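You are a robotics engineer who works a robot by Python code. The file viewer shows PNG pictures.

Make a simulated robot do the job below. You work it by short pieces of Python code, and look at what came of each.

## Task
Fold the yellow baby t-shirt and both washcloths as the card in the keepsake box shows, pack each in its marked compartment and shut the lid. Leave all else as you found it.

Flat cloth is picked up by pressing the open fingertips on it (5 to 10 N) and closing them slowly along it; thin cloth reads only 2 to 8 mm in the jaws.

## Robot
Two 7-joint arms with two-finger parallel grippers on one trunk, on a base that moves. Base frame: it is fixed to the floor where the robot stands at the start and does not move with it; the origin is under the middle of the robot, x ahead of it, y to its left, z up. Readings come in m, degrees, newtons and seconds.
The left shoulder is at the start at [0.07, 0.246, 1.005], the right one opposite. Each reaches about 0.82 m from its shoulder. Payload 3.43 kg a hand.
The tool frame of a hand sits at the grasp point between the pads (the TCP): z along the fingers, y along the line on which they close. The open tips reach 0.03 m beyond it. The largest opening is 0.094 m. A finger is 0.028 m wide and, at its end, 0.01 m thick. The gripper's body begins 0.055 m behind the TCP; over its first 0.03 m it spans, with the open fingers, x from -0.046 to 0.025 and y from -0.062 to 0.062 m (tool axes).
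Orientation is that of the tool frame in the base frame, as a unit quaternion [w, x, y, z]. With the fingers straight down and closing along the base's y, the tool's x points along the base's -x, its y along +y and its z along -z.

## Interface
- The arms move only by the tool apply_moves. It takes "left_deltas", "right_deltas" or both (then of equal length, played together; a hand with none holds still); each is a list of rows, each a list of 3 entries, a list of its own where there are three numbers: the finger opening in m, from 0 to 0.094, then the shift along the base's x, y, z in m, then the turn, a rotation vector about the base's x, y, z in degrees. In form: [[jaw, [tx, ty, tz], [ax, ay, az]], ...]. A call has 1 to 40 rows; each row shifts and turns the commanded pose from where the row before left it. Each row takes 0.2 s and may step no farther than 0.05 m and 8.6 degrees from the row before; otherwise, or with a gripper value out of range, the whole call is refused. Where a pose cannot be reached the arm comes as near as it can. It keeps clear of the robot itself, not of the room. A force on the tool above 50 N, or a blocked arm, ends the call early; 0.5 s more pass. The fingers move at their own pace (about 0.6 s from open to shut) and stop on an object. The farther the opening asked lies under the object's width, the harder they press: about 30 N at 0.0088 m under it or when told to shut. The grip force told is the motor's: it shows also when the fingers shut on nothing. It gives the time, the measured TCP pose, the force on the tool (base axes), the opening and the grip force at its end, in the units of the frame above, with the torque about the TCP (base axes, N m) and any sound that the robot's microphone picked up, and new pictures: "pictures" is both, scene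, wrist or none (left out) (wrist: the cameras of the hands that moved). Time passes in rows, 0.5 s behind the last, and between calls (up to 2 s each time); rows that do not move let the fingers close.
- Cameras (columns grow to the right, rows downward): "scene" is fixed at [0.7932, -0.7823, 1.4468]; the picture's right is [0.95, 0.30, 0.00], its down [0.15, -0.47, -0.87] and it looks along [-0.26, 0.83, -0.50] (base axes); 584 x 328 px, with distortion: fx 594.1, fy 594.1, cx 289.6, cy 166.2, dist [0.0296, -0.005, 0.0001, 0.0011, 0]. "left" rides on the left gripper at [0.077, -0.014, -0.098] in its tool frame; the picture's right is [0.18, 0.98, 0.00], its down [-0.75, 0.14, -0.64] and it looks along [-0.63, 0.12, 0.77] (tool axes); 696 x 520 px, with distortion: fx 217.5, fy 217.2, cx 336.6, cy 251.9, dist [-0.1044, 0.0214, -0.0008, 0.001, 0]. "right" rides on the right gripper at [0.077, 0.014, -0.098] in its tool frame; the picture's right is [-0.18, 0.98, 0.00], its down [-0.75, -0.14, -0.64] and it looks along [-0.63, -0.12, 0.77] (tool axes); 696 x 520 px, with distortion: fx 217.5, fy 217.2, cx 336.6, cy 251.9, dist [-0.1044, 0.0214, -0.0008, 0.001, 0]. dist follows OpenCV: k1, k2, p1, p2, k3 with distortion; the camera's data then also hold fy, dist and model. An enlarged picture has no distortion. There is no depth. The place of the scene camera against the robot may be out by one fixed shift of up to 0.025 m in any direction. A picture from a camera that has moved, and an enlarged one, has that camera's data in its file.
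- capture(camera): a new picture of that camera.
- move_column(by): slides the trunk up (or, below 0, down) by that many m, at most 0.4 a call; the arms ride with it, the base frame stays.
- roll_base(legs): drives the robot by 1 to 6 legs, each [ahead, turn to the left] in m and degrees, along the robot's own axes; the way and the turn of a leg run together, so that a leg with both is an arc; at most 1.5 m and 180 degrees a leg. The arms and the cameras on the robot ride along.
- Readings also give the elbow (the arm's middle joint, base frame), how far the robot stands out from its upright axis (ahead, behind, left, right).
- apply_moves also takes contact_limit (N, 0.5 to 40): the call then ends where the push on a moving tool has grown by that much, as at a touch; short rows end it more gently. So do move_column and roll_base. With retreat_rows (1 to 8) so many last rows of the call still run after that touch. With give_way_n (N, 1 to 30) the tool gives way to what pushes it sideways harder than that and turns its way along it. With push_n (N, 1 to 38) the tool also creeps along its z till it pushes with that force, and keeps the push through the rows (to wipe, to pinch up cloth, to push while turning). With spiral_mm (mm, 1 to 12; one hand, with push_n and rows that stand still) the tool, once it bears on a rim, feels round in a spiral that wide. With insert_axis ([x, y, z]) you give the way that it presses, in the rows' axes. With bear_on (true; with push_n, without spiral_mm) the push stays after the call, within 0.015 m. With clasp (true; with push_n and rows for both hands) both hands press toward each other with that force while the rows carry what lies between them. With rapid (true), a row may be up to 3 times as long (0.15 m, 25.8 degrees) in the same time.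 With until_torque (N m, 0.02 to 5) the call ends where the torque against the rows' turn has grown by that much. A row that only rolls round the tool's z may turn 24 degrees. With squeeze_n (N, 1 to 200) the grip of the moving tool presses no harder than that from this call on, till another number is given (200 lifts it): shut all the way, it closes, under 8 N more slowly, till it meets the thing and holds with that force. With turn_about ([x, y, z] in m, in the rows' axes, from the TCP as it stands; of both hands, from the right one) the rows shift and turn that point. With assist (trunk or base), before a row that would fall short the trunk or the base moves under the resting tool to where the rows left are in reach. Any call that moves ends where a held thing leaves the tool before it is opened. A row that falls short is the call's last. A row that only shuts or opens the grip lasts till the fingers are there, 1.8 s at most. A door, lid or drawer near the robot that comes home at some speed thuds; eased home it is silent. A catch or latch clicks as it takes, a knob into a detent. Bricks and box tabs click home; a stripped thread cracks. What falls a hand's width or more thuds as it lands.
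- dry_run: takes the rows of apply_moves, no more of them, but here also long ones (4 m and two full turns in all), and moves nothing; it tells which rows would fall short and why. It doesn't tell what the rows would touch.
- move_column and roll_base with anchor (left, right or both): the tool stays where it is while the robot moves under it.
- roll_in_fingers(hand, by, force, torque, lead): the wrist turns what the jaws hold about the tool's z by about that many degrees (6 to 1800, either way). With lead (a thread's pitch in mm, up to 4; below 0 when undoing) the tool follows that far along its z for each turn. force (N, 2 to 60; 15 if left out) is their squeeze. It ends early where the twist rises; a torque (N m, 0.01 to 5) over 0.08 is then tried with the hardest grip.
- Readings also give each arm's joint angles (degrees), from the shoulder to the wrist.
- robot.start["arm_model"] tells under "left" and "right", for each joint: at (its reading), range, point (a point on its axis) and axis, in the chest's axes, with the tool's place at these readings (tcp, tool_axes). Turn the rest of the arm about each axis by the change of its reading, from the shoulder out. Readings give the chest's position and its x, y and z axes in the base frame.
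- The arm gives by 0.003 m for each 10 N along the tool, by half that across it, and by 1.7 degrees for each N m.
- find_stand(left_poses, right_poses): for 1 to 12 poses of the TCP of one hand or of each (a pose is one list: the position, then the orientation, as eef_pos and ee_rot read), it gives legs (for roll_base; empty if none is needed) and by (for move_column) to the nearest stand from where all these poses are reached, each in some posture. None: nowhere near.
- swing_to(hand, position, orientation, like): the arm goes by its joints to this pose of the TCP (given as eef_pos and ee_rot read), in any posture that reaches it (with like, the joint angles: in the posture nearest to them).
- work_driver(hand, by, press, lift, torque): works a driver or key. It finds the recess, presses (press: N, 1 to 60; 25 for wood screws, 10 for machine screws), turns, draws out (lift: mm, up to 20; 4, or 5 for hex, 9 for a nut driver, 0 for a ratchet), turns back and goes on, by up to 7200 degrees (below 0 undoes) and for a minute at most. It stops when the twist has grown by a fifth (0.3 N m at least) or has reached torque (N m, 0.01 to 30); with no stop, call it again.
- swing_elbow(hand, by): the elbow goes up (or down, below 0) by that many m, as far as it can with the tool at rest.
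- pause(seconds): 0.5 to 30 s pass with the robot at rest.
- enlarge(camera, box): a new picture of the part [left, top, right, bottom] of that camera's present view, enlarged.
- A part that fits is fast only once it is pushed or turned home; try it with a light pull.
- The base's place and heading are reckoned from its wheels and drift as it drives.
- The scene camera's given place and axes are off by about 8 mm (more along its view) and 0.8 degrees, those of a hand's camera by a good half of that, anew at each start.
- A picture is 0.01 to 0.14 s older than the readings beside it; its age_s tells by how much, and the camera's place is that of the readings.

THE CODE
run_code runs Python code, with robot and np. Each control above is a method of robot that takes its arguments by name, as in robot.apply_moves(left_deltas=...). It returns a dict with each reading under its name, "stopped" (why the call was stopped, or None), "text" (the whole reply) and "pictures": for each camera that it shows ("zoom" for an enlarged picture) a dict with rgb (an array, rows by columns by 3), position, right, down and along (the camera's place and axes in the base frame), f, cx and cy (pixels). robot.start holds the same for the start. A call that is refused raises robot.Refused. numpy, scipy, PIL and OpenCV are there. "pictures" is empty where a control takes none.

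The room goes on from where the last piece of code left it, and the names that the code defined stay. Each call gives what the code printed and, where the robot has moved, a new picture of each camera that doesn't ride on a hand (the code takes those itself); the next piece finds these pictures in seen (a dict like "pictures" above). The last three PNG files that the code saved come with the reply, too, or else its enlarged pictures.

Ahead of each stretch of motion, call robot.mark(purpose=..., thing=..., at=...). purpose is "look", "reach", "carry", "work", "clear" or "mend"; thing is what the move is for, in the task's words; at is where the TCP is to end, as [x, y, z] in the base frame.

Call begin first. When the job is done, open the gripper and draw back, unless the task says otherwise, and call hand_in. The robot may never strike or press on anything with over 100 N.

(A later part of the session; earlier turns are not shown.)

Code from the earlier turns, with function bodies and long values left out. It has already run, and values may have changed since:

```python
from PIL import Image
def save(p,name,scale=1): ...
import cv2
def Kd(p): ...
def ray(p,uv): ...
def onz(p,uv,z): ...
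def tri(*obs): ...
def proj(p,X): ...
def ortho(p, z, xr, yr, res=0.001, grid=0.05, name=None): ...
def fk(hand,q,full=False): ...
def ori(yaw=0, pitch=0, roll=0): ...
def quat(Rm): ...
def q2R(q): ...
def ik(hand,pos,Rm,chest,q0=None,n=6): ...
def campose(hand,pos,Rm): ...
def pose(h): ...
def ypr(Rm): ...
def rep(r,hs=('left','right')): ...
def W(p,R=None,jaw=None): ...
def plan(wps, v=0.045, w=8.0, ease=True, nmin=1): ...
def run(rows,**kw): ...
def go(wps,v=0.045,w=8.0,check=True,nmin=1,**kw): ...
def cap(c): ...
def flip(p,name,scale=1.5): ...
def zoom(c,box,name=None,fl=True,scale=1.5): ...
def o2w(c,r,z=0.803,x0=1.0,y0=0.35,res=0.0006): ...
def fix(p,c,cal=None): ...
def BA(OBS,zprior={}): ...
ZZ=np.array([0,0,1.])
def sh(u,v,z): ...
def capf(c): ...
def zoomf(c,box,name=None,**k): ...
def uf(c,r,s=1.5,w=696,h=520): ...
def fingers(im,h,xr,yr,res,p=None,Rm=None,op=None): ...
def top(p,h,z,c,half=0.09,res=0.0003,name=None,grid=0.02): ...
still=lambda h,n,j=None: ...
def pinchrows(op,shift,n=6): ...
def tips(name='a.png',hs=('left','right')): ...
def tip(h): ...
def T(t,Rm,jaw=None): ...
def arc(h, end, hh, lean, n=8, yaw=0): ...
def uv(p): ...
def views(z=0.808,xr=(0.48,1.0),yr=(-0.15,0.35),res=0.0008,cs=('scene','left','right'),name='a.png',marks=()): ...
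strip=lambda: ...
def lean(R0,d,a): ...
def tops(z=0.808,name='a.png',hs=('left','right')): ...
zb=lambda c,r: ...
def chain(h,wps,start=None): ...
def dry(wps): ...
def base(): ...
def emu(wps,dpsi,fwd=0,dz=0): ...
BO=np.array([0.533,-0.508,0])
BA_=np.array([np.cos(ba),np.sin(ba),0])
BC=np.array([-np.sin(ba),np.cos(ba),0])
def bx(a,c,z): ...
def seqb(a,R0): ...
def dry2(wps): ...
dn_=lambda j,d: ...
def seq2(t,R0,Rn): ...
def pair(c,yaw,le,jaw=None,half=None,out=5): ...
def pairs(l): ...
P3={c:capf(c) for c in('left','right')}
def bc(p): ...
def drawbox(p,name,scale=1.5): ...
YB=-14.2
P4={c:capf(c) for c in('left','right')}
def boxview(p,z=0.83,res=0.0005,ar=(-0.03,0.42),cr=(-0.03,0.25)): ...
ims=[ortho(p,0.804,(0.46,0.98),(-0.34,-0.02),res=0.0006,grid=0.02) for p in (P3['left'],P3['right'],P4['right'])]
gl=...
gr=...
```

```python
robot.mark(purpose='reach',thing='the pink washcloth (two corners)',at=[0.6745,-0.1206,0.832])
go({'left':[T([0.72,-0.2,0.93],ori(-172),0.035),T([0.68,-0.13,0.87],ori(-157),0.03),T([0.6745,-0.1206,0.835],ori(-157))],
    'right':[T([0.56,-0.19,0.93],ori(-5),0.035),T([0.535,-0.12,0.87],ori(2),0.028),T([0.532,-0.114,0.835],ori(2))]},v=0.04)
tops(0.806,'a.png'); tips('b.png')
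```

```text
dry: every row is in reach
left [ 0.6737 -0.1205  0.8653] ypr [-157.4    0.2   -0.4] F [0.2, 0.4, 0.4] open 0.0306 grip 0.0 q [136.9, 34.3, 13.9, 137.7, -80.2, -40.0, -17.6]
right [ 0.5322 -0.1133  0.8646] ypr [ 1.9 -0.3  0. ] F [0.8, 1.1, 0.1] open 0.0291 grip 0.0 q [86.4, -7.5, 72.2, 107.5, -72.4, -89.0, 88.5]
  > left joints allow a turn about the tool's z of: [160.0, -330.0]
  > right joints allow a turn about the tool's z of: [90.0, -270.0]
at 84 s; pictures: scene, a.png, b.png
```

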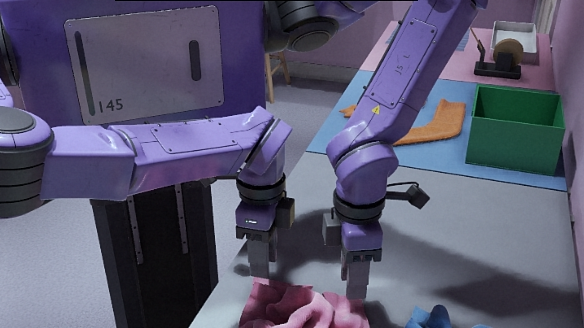

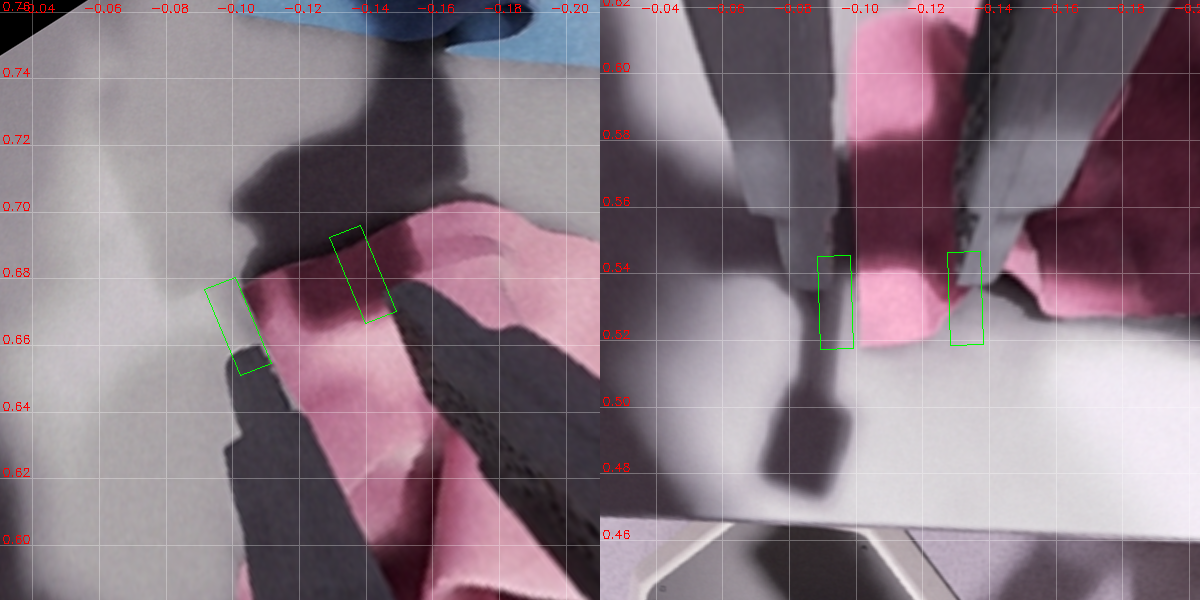

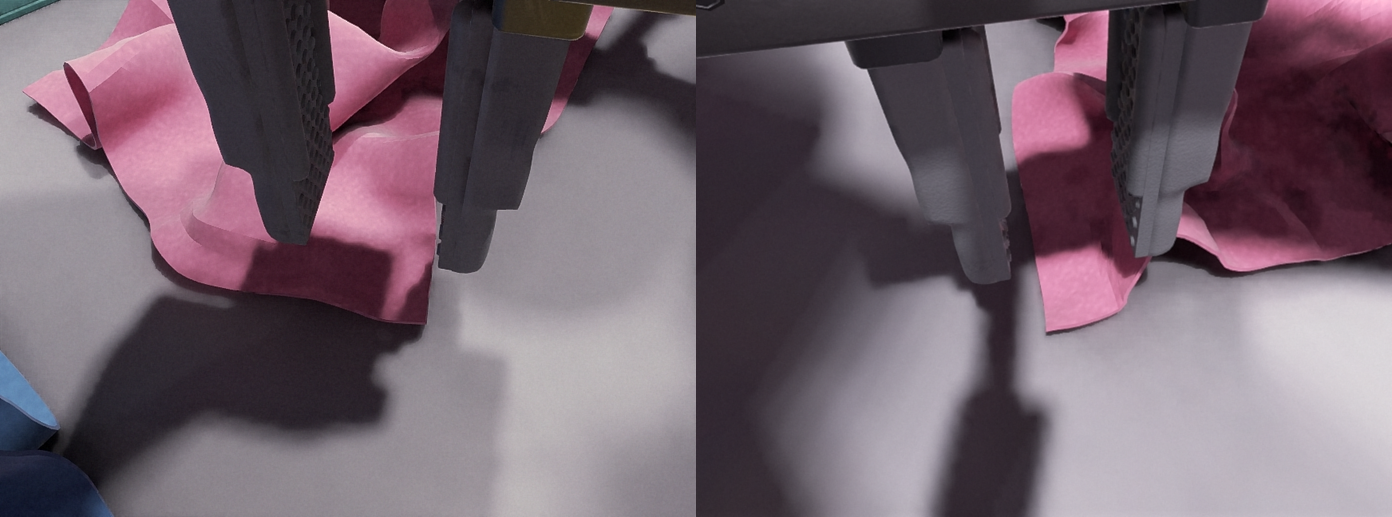

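```python
tl,tr=tip('left'),tip('right')
go({'left':[T([tl[0]-0.005,tl[1]-0.005,0.806],ori(-157))],'right':[T([tr[0]+0.005,tr[1]+0.001,0.806],ori(2))]},v=0.012,check=False)
r=run({'left_deltas':still('left',4),'right_deltas':still('right',4)},push_n=7)
tops(0.804,'a.png'); tips('b.png')
```

```text
left [ 0.6693 -0.1253  0.8362] ypr [-156.8    0.1   -0. ] F [0.4, 0.3, 0.7] open 0.0295 grip 0.0 q [129.7, 31.3, 15.2, 134.9, -88.9, -36.8, -10.0]
right [ 0.5376 -0.1128  0.8363] ypr [1.9 0.2 0.2] F [0.9, 0.4, -0.1] open 0.0291 grip 0.0 q [83.0, -8.4, 69.5, 104.4, -76.9, -86.5, 86.8]
  > left joints allow a turn about the tool's z of: [160.0, -180.0]
  > right joints allow a turn about the tool's z of: [90.0, -260.0]
left [ 0.6687 -0.1258  0.8315] ypr [-156.8    0.     0.1] F [1.3, 1.0, 8.4] open 0.0295 grip 0.3 q [128.4, 30.8, 15.4, 134.3, -90.3, -36.5, -8.8]
right [ 0.5375 -0.1126  0.8318] ypr [ 1.9  0.2 -0. ] F [0.4, -0.4, 9.0] open 0.0293 grip 0.8 q [82.7, -8.8, 68.8, 103.8, -77.5, -86.1, 86.6]
  > left joints allow a turn about the tool's z of: [160.0, -180.0]
  > right joints allow a turn about the tool's z of: [90.0, -260.0]
at 87 s; pictures: scene, a.png, b.png
```

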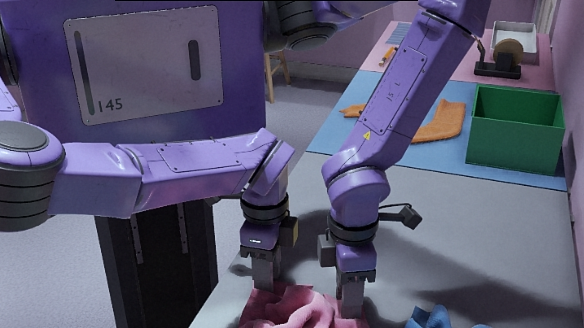

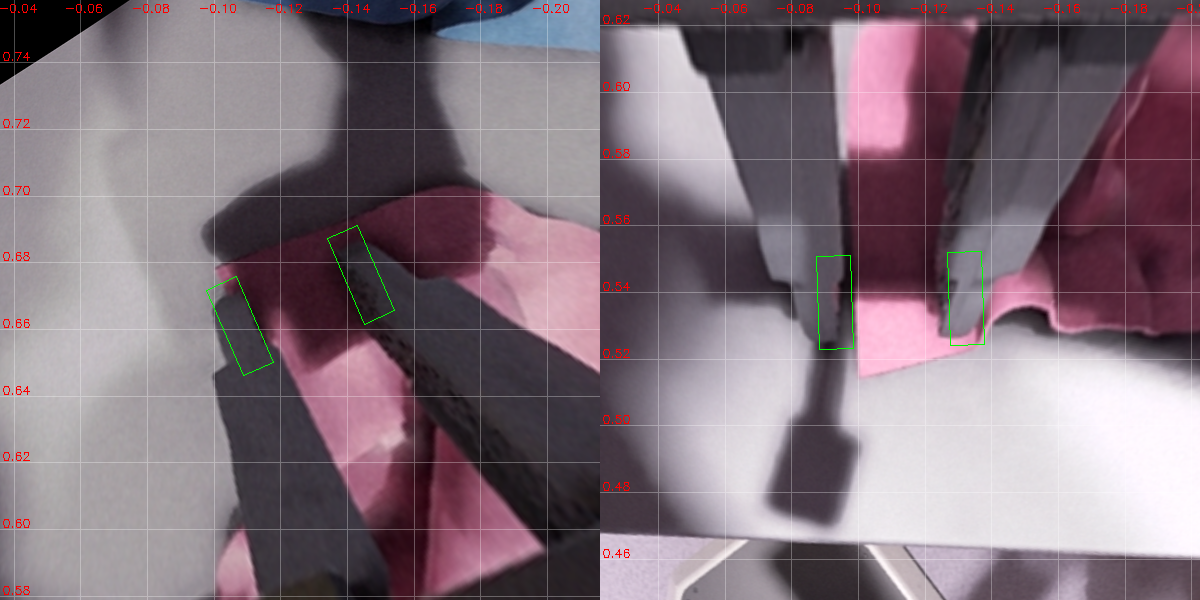

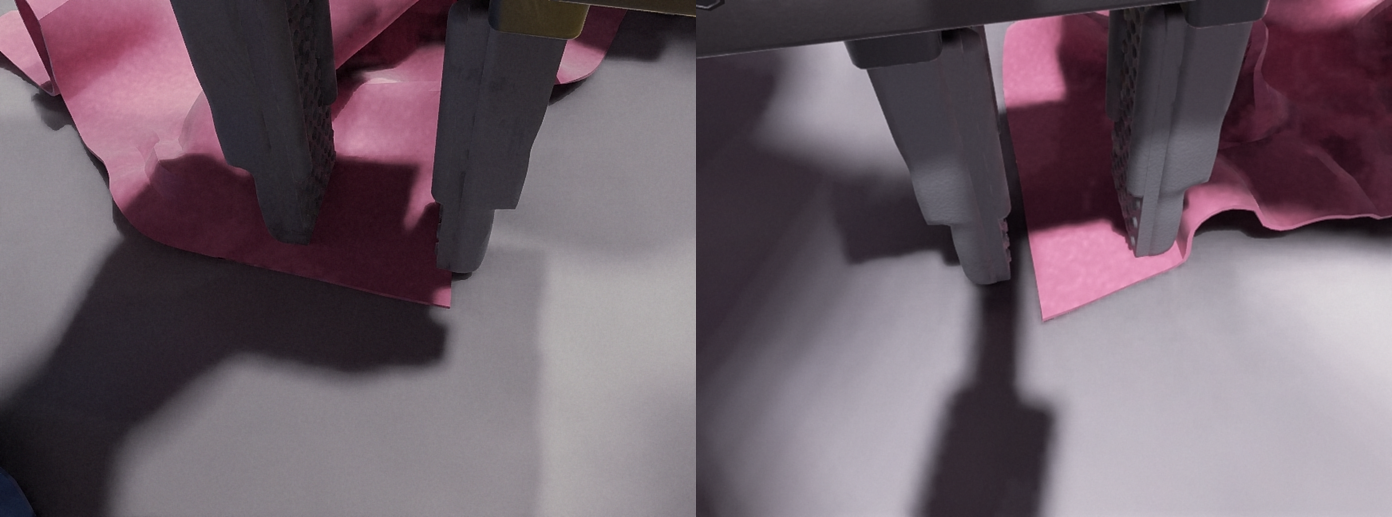

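```python
r=run({'left_deltas':pinchrows(0.03,[0,0,0],5),'right_deltas':pinchrows(0.029,[0,0,0],5)},push_n=7)
tips('b.png')
```

```text
left [ 0.6685 -0.1262  0.8316] ypr [-156.7   -0.1    0.2] F [-0.7, 0.6, 6.6] open 0.0014 grip 29.9 q [128.5, 30.5, 15.3, 134.3, -90.4, -36.3, -8.5]
right [ 0.5374 -0.1124  0.8318] ypr [2.1 0.1 0.1] F [0.7, 0.0, 7.5] open 0.0027 grip 13.4 q [83.2, -9.0, 68.6, 103.7, -77.0, -85.4, 86.1]
  > left joints allow a turn about the tool's z of: [160.0, -180.0]
  > right joints allow a turn about the tool's z of: [90.0, -260.0]
at 94 s; pictures: scene, b.png
```

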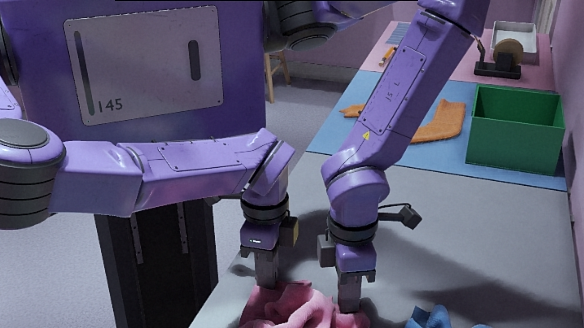

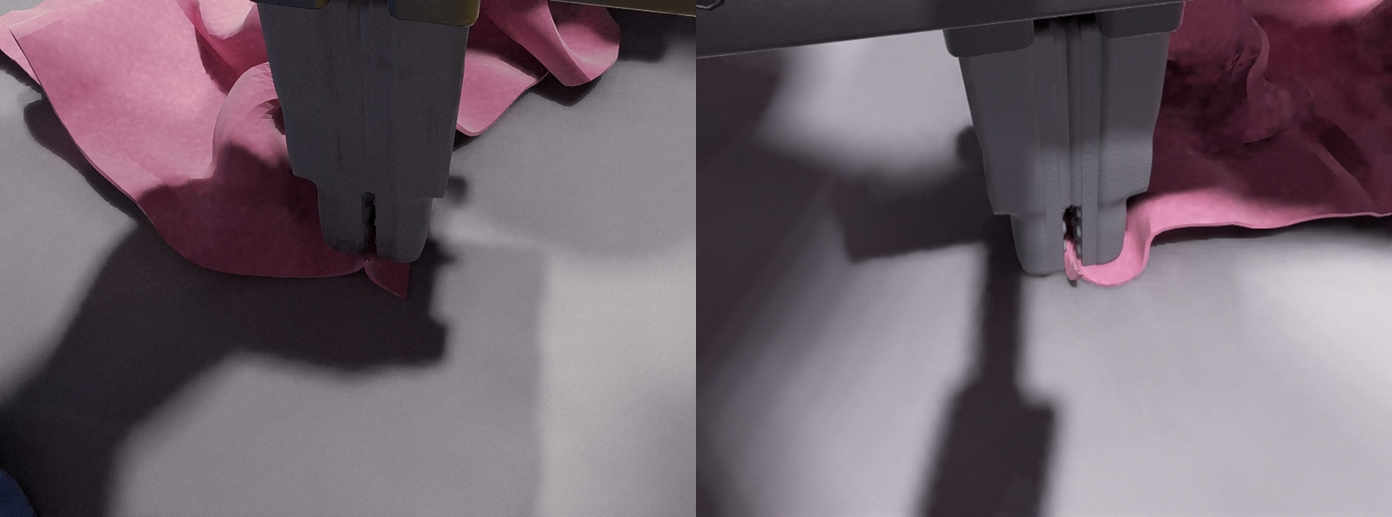

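```python
b,hd=base(); tl,tr=tip('left'),tip('right')
def pr2(c,yaw,le=0,half=0.098,jaw=None,out=0): return pair(c,yaw,le,jaw,half,out)
lift=pairs([pr2([0.605,-0.135,0.90],5,half=0.08),pr2([0.61,-0.15,0.98],18,half=0.093),pr2([0.625,-0.16,1.055],30)])
lift['left'][0]=T(lift['left'][0][0]-0.03*ZZ,ori(-160)); 
dry2(lift)
# side by side: pair yaw 90 puts the left hand at +y; V=-x, so le<0 leans the bodies away from the robot
lay=pairs([pr2([0.66,0.06,1.055],90),pr2([0.77,0.06,0.93],90,-15),pr2([0.885,0.06,0.815],90,-8),pr2([0.78,0.06,0.90],90,5),pr2([0.68,0.06,0.818],90,25)])
for ps in (5,8,11): dry2(emu(lay,ps-hd))
```

```text
every row is in reach
    every row is in reach
    every row is in reach
    every row is in reach
at 94 s; pictures: scene
```

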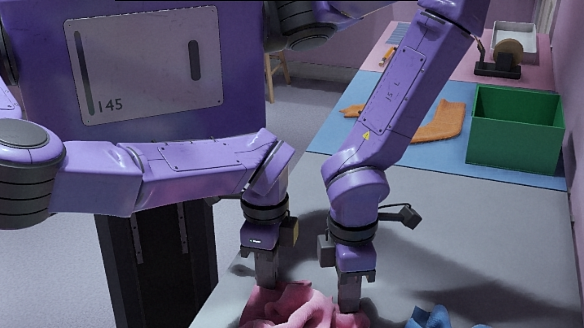

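```python
robot.mark(purpose='carry',thing='the pink washcloth (spread it out)',at=[0.885,0.16,0.845])
lift=pairs([pr2([0.603,-0.13,0.88],0,half=0.078),pr2([0.595,-0.16,0.97],14,half=0.092),pr2([0.575,-0.20,1.058],30,half=0.098)])
lift['left'][0]=T(lift['left'][0][0]-0.03*ZZ,ori(-160)); lift['left'][1]=T(lift['left'][1][0]-0.03*ZZ,ori(-160))
go(lift,v=0.03,w=6)
flip(cap('left'),'a.png',1.2); flip(cap('right'),'b.png',1.2); zoom('scene',[130,100,430,328],'c.png',scale=2);
```

```text
dry: every row is in reach
left [ 0.6604 -0.1504  1.0863] ypr [-150.2   -0.2   -0.3] F [0.3, -0.1, -0.4] open 0.0014 grip 30.1 q [169.7, 44.4, 29.3, 135.5, -24.7, -81.0, -21.3]
right [ 0.4902 -0.249   1.0859] ypr [30.   0.1  0.1] F [1.4, 0.3, -0.8] open 0.0027 grip 13.5 q [105.7, 22.9, 95.5, 120.4, -34.6, -112.9, 53.2]
  > left joints allow a turn about the tool's z of: [180.0, -190.0]
  > right joints allow a turn about the tool's z of: [180.0, -260.0]
at 100 s; pictures: scene, a.png, b.png, c.png
```

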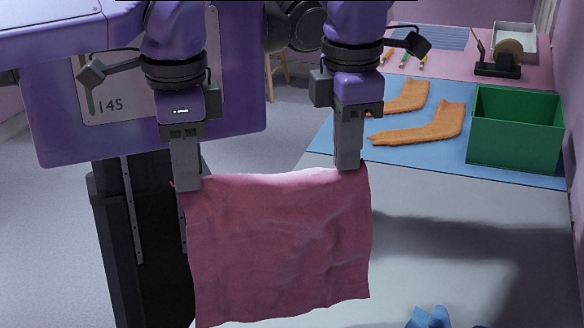

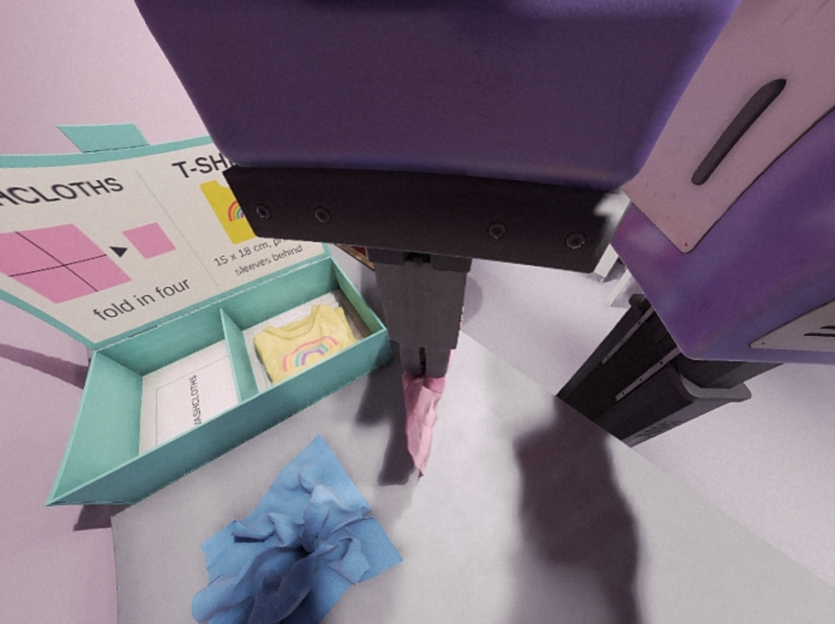

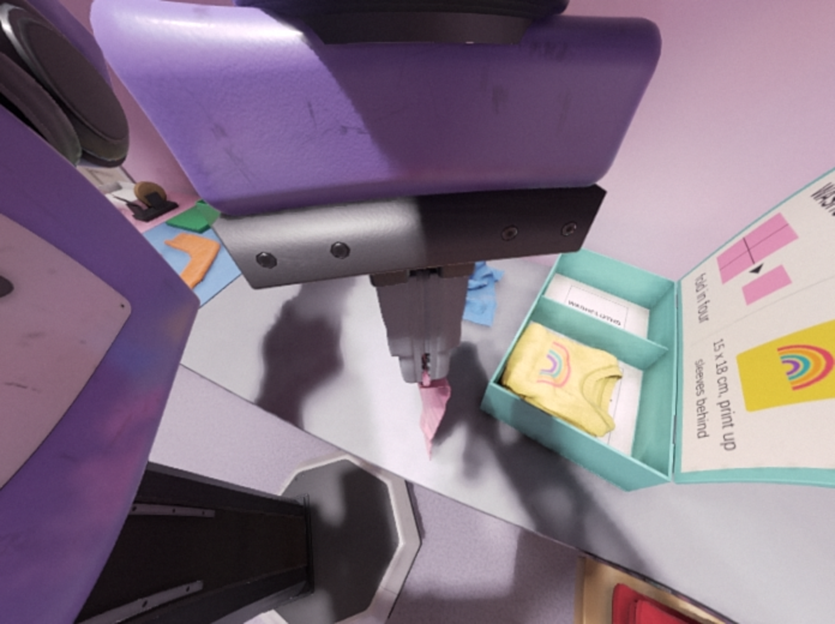

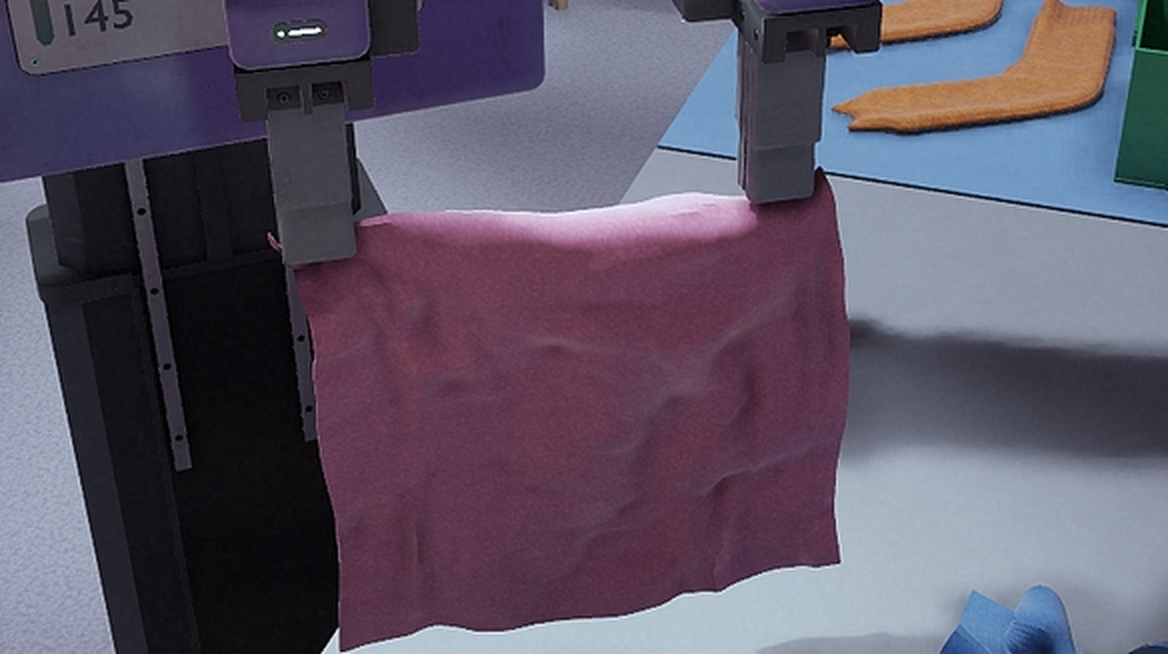

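```python
def hangmeas(p,uvs):
    tl,tr=tip('left'),tip('right'); U=(tl-tr)/np.linalg.norm(tl-tr); n=np.cross(U,ZZ); c=(tl+tr)/2
    for u in uvs:
        o,v=ray(p,u); X_=o+v*((c-o)@n)/(v@n); print(u,round((X_-c)@U,4),round(X_[2]-c[2],4))
Zh=zoomf('scene',[130,100,430,328]); hangmeas(Zh,[(170,325),(420,281),(160,131),(390,100),(424,160),(160,200)])
r=rep(robot.roll_base(legs=[[0,60]])); print(r['robot x, y, heading'])
print(tip('left'),tip('right'))
```

```text
(170, 325) -0.1001 -0.2169
(420, 281) 0.1447 -0.216
(160, 131) -0.0906 -0.0066
(390, 100) 0.104 -0.0049
(424, 160) 0.1392 -0.072
(160, 200) -0.0966 -0.0744
left [0.6063 0.2409 1.0856] ypr [-89.7  -0.   -0.2] F [-0.4, 0.1, 0.1] open 0.0014 grip 30.0 q [169.9, 44.7, 29.0, 135.7, -25.1, -80.5, -21.2]
right [0.6082 0.0439 1.085 ] ypr [90.2  0.1  0.1] F [0.0, 1.3, -0.6] open 0.0027 grip 13.9 q [105.7, 22.9, 95.3, 120.4, -34.8, -112.8, 53.0]
[0.2906, -0.0021, 8.0]
[0.6062 0.2409 1.0556] [0.6082 0.0439 1.055 ]
at 104 s; pictures: scene, 227_zoom.png
```

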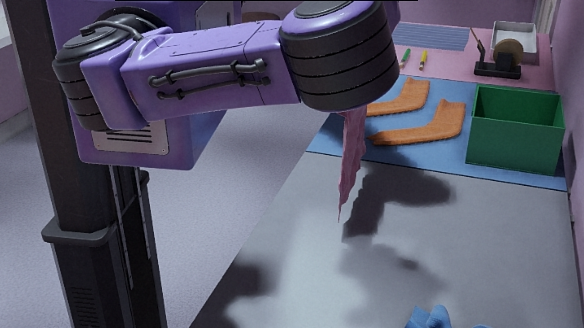

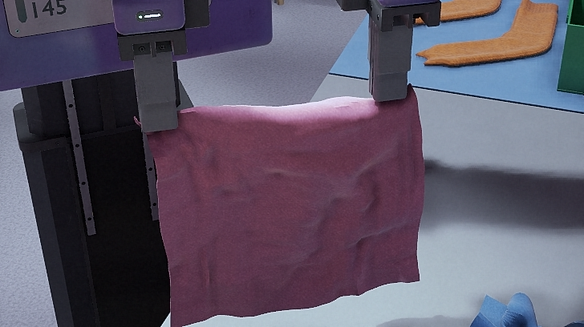

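```python
YC=0.055; HF=0.099
go(pairs([pr2([0.63,YC+0.01,1.04],90,0,HF),pr2([0.655,YC,1.005],90,-8,HF),pr2([0.72,YC,0.945],90,-15,HF),pr2([0.80,YC,0.87],90,-15,HF),pr2([0.85,YC,0.826],90,-12,HF),pr2([0.875,YC,0.816],90,-8,HF)]),v=0.028,w=6)
views(0.804,xr=(0.55,0.98),yr=(-0.15,0.27),res=0.0007); tips('b.png')
```

```text
dry: every row is in reach
left [0.879  0.1539 0.8458] ypr [-90.3   0.1  -8. ] F [-0.6, -0.5, 0.1] open 0.0014 grip 30.2 q [93.9, -0.5, 43.8, 45.3, -23.7, -82.4, -41.8]
right [ 0.8783 -0.044   0.8454] ypr [90.3 -0.1  8.1] F [-0.6, 2.1, -0.2] open 0.0027 grip 13.8 q [71.5, 22.0, 96.0, 64.6, -65.6, -105.3, -7.0]
  > left joints allow a turn about the tool's z of: [140.0, -230.0]
  > right joints allow a turn about the tool's z of: [230.0, -170.0]
at 109 s; pictures: scene, a.png, b.png
```

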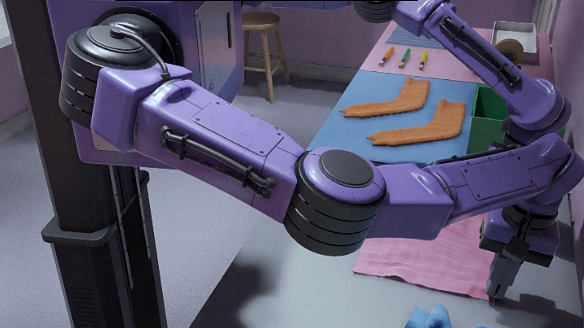

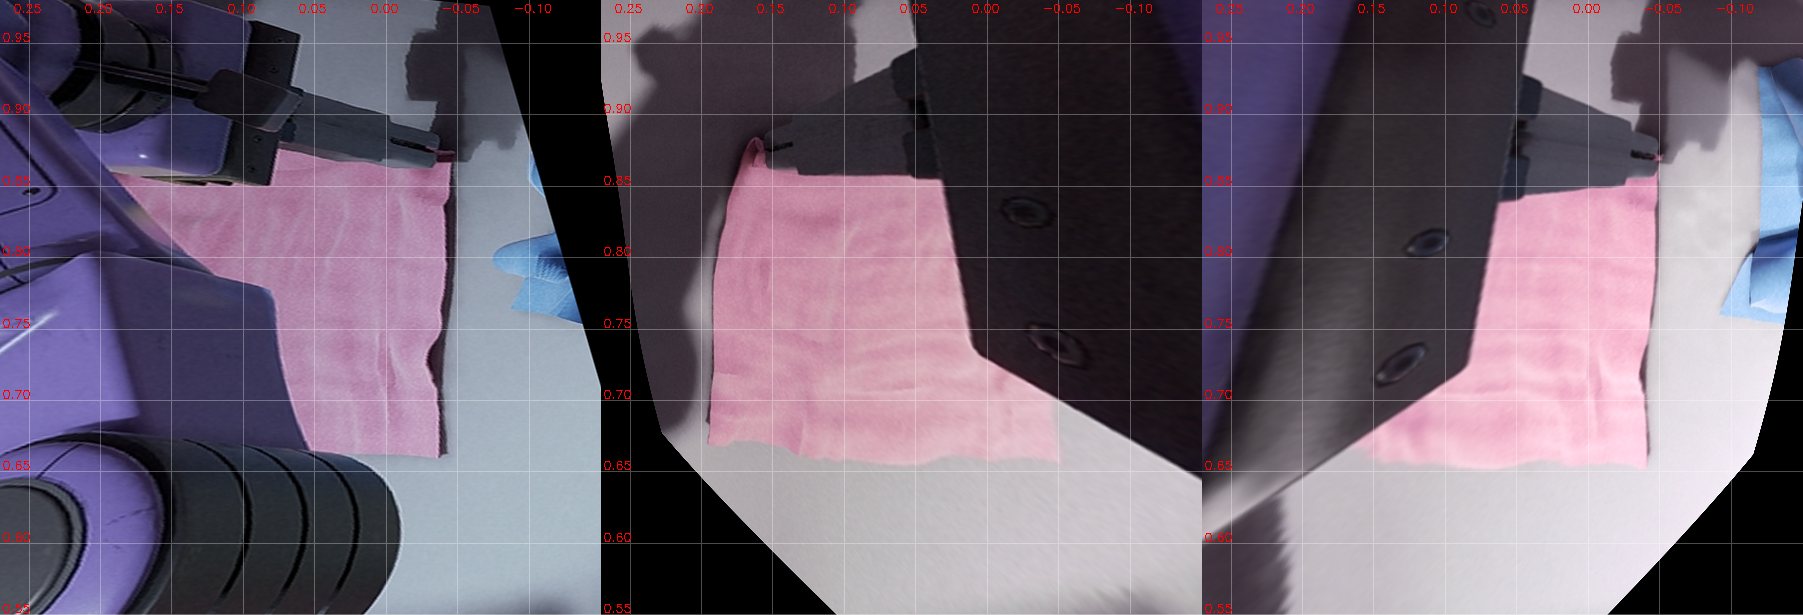

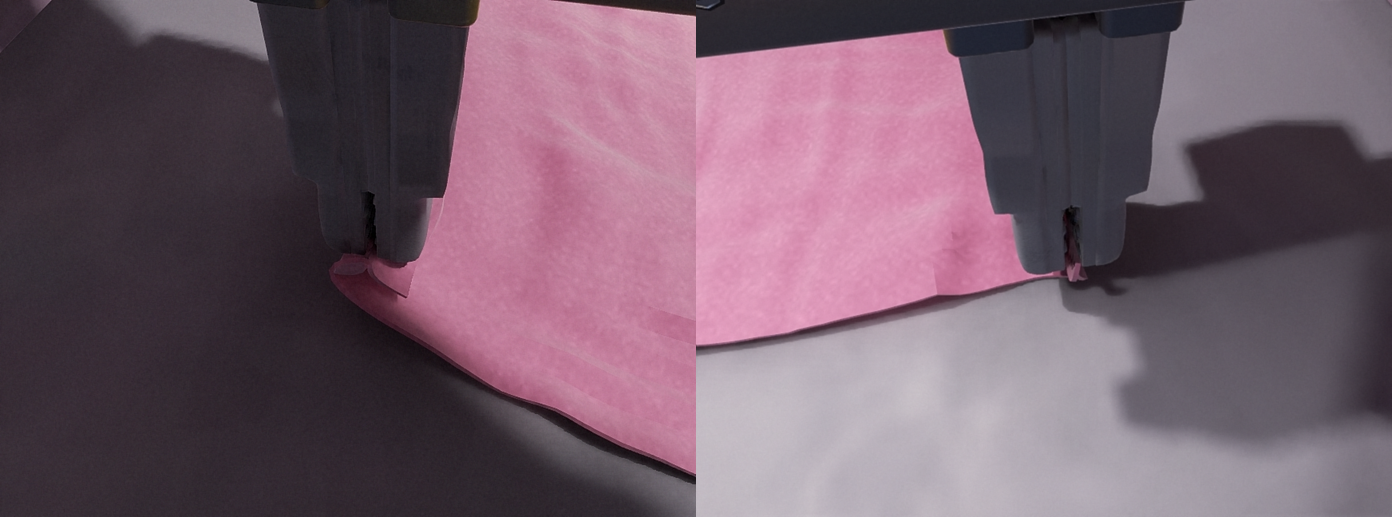

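```python
robot.mark(purpose='work',thing='the pink washcloth (first fold)',at=[0.69,0.169,0.842])
go({'left':arc('left',[0.701,0.169,0.814],0.065,33,n=9,yaw=-3),'right':arc('right',[0.688,-0.030,0.814],0.068,33,n=9,yaw=-3)},v=0.026)
views(0.806,xr=(0.55,0.9),yr=(-0.12,0.27),res=0.0007); tips('b.png')
```

```text
dry: every row is in reach
left [0.6891 0.1702 0.8414] ypr [-93.3   1.   24.9] F [0.4, -0.4, 0.3] open 0.0014 grip 29.8 q [122.9, 12.7, 26.4, 128.0, -127.8, -40.8, 46.8]
right [ 0.6752 -0.028   0.8414] ypr [ 86.7  -0.9 -24.7] F [1.0, 1.4, 0.0] open 0.0027 grip 13.5 q [70.3, 35.0, 76.1, 127.2, -106.8, -108.7, 54.3]
  > left joints allow a turn about the tool's z of: [270.0, -150.0]
  > right joints allow a turn about the tool's z of: [180.0, -230.0]
at 112 s; pictures: scene, a.png, b.png
```

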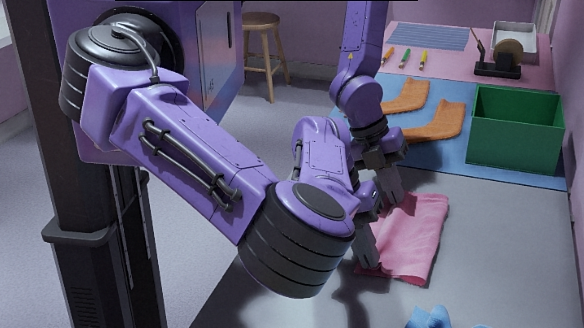

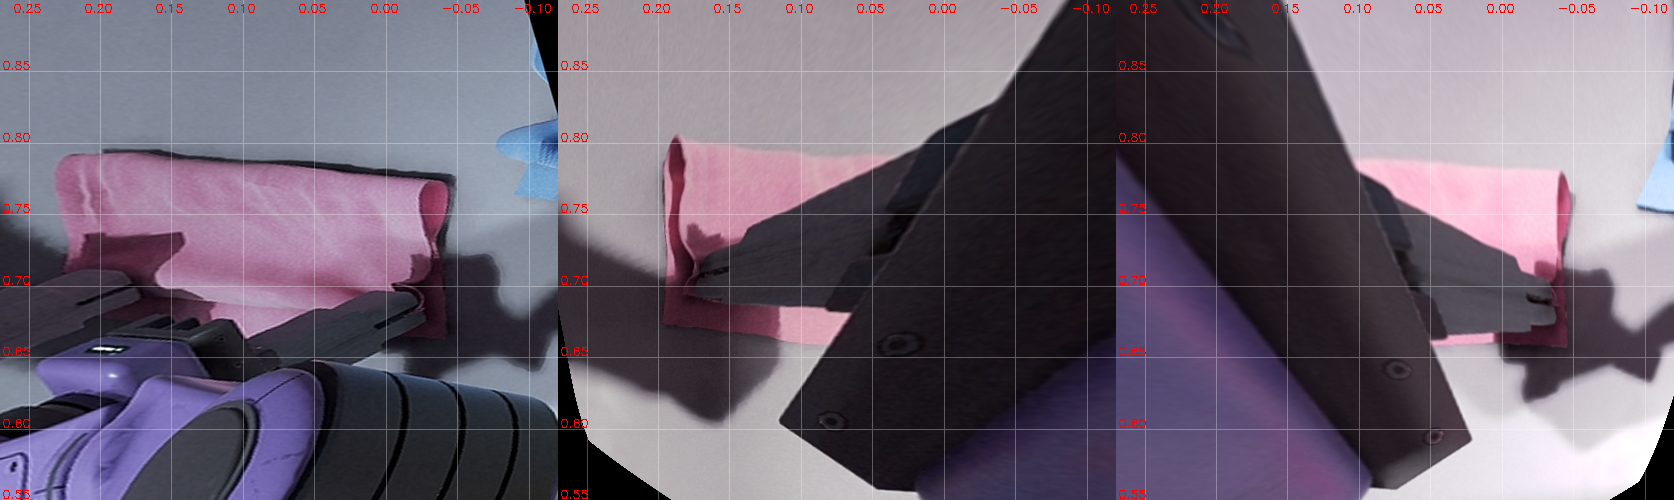

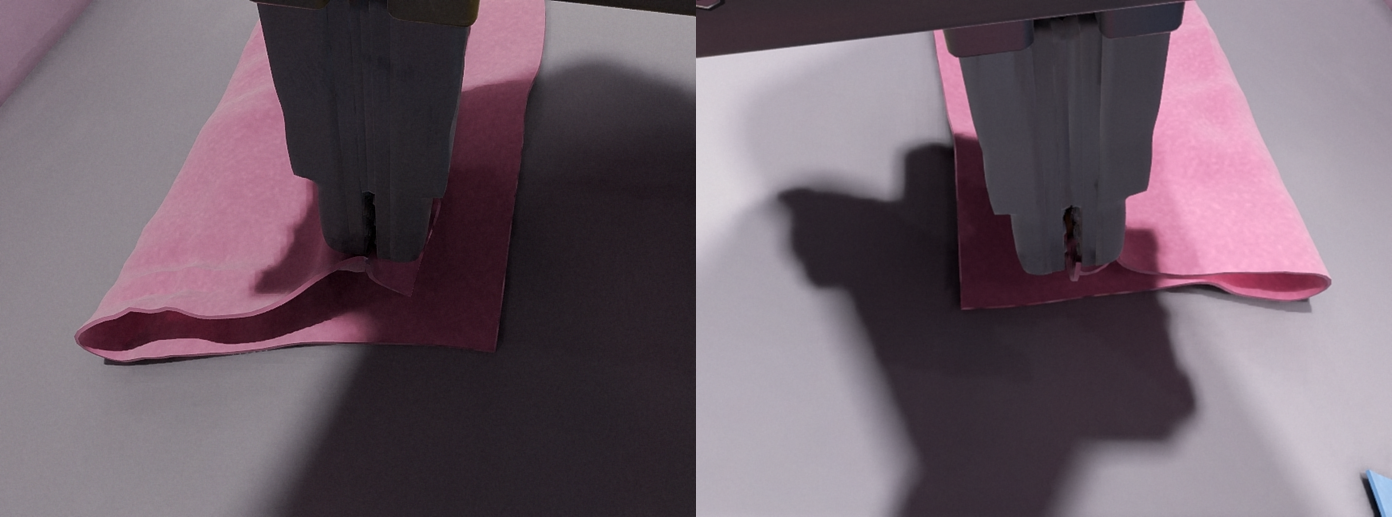

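```python
EX=np.array([1.,0,0]);EY=np.array([0,1.,0])
run({'left_deltas':[dn_(0,[-0.007,0.001,-0.001]),dn_(0.016,[0,0,0]),dn_(0.016,[0,0,0])],'right_deltas':[dn_(0,[-0.002,0,-0.001]),dn_(0.016,[0,0,0]),dn_(0.016,[0,0,0])]})
robot.mark(purpose='clear',thing='the pink washcloth',at=[0.68,0.17,0.92])
tl,tr=tip('left'),tip('right')
go({'left':[T(tl-EX*0.02+ZZ*0.0,lean(ori(-93),-EX,16),0.016),T(tl-EX*0.038+ZZ*0.012,lean(ori(-93),-EX,6),0.02),T([0.68,0.15,0.90],ori(-115),0.035)],
    'right':[T(tr-EX*0.02+ZZ*0.0,lean(ori(87),-EX,16),0.016),T(tr-EX*0.038+ZZ*0.012,lean(ori(87),-EX,6),0.02),T([0.66,-0.04,0.89],ori(65),0.035)]},v=0.022)
views(0.806,xr=(0.58,0.88),yr=(-0.12,0.27),res=0.0006); zoom('scene',[320,170,500,300],'c.png',scale=2);
```

```text
left [0.6818 0.1708 0.8402] ypr [-93.3   0.9  24.9] F [0.8, 0.1, 0.2] open 0.0164 grip 0.1 q [122.6, 13.4, 26.4, 129.2, -128.7, -42.2, 48.0]
right [ 0.6738 -0.0288  0.8403] ypr [ 86.8  -0.7 -25.3] F [1.3, 0.5, -0.5] open 0.0157 grip 0.1 q [70.2, 35.0, 75.7, 127.5, -107.6, -108.7, 54.8]
  > left joints allow a turn about the tool's z of: [270.0, -150.0]
  > right joints allow a turn about the tool's z of: [180.0, -230.0]
dry: every row is in reach
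left [0.679  0.1506 0.9298] ypr [-115.     0.4    0.2] F [-1.0, 0.6, -0.8] open 0.0334 grip 0.0 q [133.4, 18.0, 37.1, 120.1, -47.3, -50.9, -40.2]
right [ 0.6599 -0.0396  0.9204] ypr [64.9  0.   0.3] F [0.2, 1.0, -0.9] open 0.0337 grip 0.1 q [81.3, 42.0, 86.3, 127.1, -67.9, -104.3, 61.3]
  > left joints allow a turn about the tool's z of: [150.0, -170.0]
  > right joints allow a turn about the tool's z of: [120.0, -260.0]
at 115 s; pictures: scene, a.png, c.png
```

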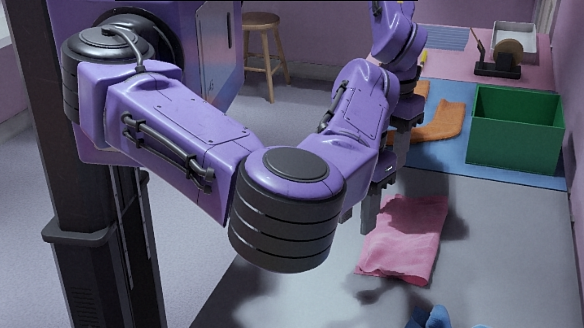

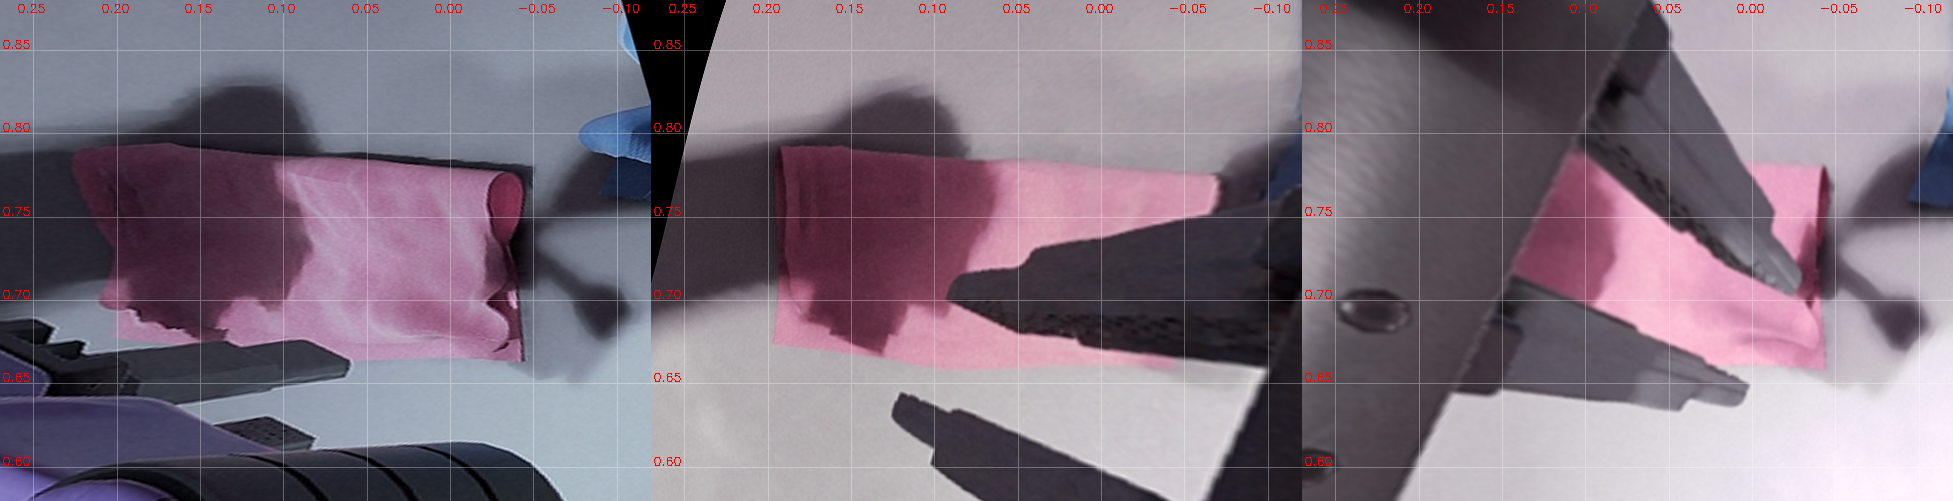

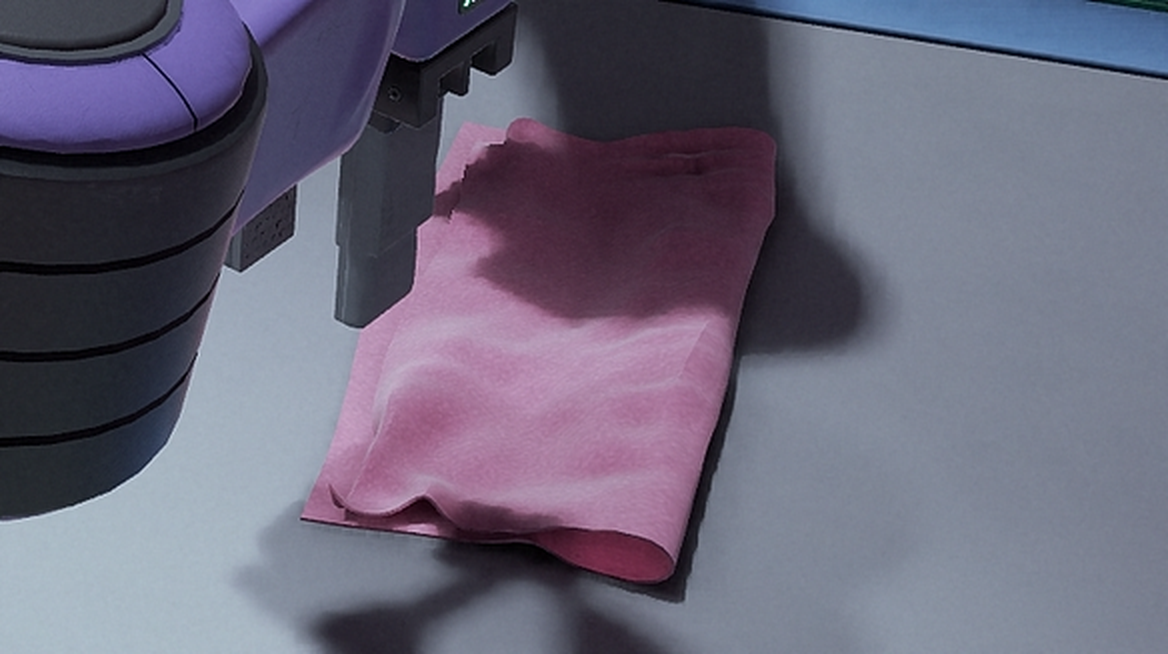

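```python
RN2=lean(ori(-2),-EY,3); RF2=lean(lean(ori(-182),EX,12),-EY,3)
w={'left':[T([0.76,0.05,0.88],lean(ori(-160),EX,6)),T([0.771,-0.036,0.835],RF2,0.034)],'right':[T([0.665,-0.04,0.87],ori(20)),T([0.678,-0.036,0.835],RN2,0.034)]}
tail={'left':[T([0.771,-0.036,0.803],RF2),T([0.776,0.07,0.88],RF2),T([0.783,0.175,0.822],lean(RF2,EY,15))],'right':[T([0.678,-0.036,0.803],RN2),T([0.683,0.07,0.88],RN2),T([0.69,0.175,0.822],lean(RN2,EY,15))]}
t=dry2({h:w[h]+tail[h] for h in w})
if t.startswith('every'):
    robot.mark(purpose='reach',thing='the pink washcloth (right end)',at=[0.678,-0.036,0.832])
    go(w,v=0.04); tops(0.806,'a.png'); tips('b.png')
```

```text
every row is in reach
dry: every row is in reach
left [ 0.7771 -0.038   0.8645] ypr [178.6  12.3  -2.6] F [-0.4, 0.6, 0.1] open 0.0334 grip 0.0 q [92.8, -14.7, 58.9, 53.7, -32.1, -91.0, -102.4]
right [ 0.6779 -0.0381  0.8647] ypr [-1.8 -0.2  2.7] F [-0.2, 0.8, 0.5] open 0.0337 grip 0.1 q [78.2, 42.0, 80.4, 121.8, -79.4, -92.2, 119.1]
  > left joints allow a turn about the tool's z of: [80.0, -110.0]
  > right joints allow a turn about the tool's z of: [50.0, -290.0]
at 117 s; pictures: scene, a.png, b.png
```

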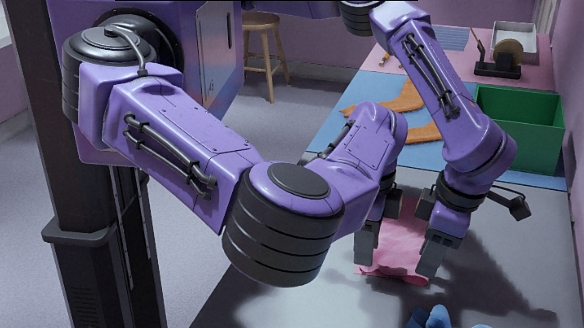

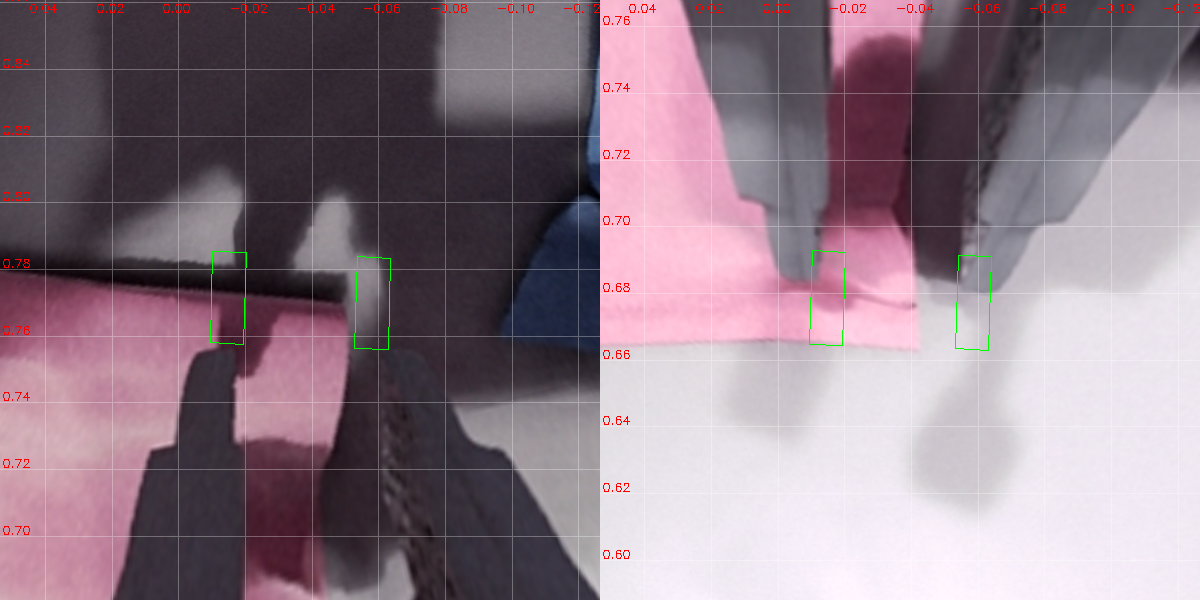

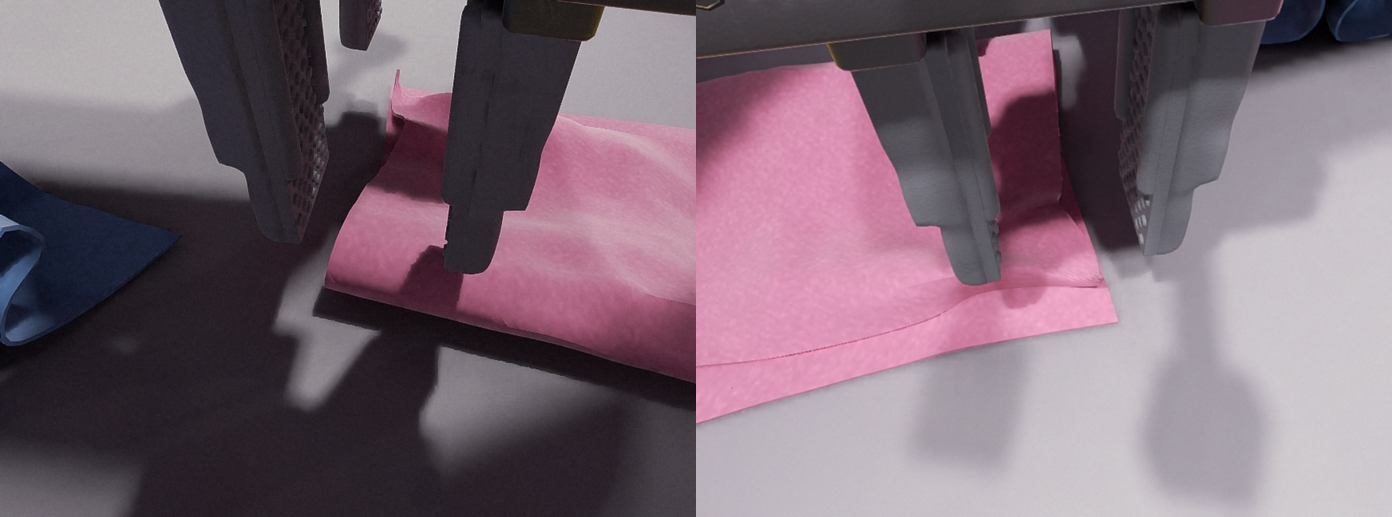

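```python
RF2=lean(lean(ori(-182),EX,11),-EY,3)
w={'left':[T([0.766,-0.037,0.808],RF2)],'right':[T([0.678,-0.031,0.807],RN2)]}
go(w,v=0.012)
robot.mark(purpose='work',thing='the pink washcloth (second fold)',at=[0.69,0.175,0.85])
r=run({'left_deltas':still('left',4)+pinchrows(0.034,EY*0.012,5),'right_deltas':still('right',4)+pinchrows(0.034,EY*0.012,5)},push_n=7)
tips('b.png'); views(0.806,xr=(0.58,0.88),yr=(-0.12,0.27),res=0.0006); print(tip('left'),tip('right'))
```

```text
dry: every row is in reach
left [ 0.7726 -0.0387  0.8371] ypr [178.4  10.9  -2.8] F [-0.3, 0.3, 0.3] open 0.0334 grip 0.0 q [90.7, -15.3, 56.7, 54.0, -35.5, -86.4, -103.3]
right [ 0.6783 -0.0323  0.8369] ypr [-1.8 -0.4  3.2] F [-0.8, 1.0, 0.5] open 0.0337 grip 0.0 q [75.6, 40.1, 78.6, 118.8, -83.8, -88.5, 117.5]
  > left joints allow a turn about the tool's z of: [80.0, -110.0]
  > right joints allow a turn about the tool's z of: [50.0, -290.0]
left [ 0.77   -0.0275  0.8329] ypr [178.6  10.4  -2.4] F [-1.3, -1.5, 7.2] open 0.0034 grip 6.2 q [91.5, -12.9, 55.9, 57.6, -36.8, -83.6, -103.6]
right [ 0.6785 -0.0207  0.8346] ypr [-2.1  0.2  3.3] F [2.2, -1.6, 10.0] open 0.0035 grip 30.8 q [75.9, 37.5, 78.0, 117.0, -84.3, -88.0, 118.7]
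  > left joints allow a turn about the tool's z of: [80.0, -120.0]
  > right joints allow a turn about the tool's z of: [50.0, -290.0]
[ 0.7646 -0.0261  0.8034] [ 0.6787 -0.019   0.8047]
at 121 s; pictures: scene, b.png, a.png
```

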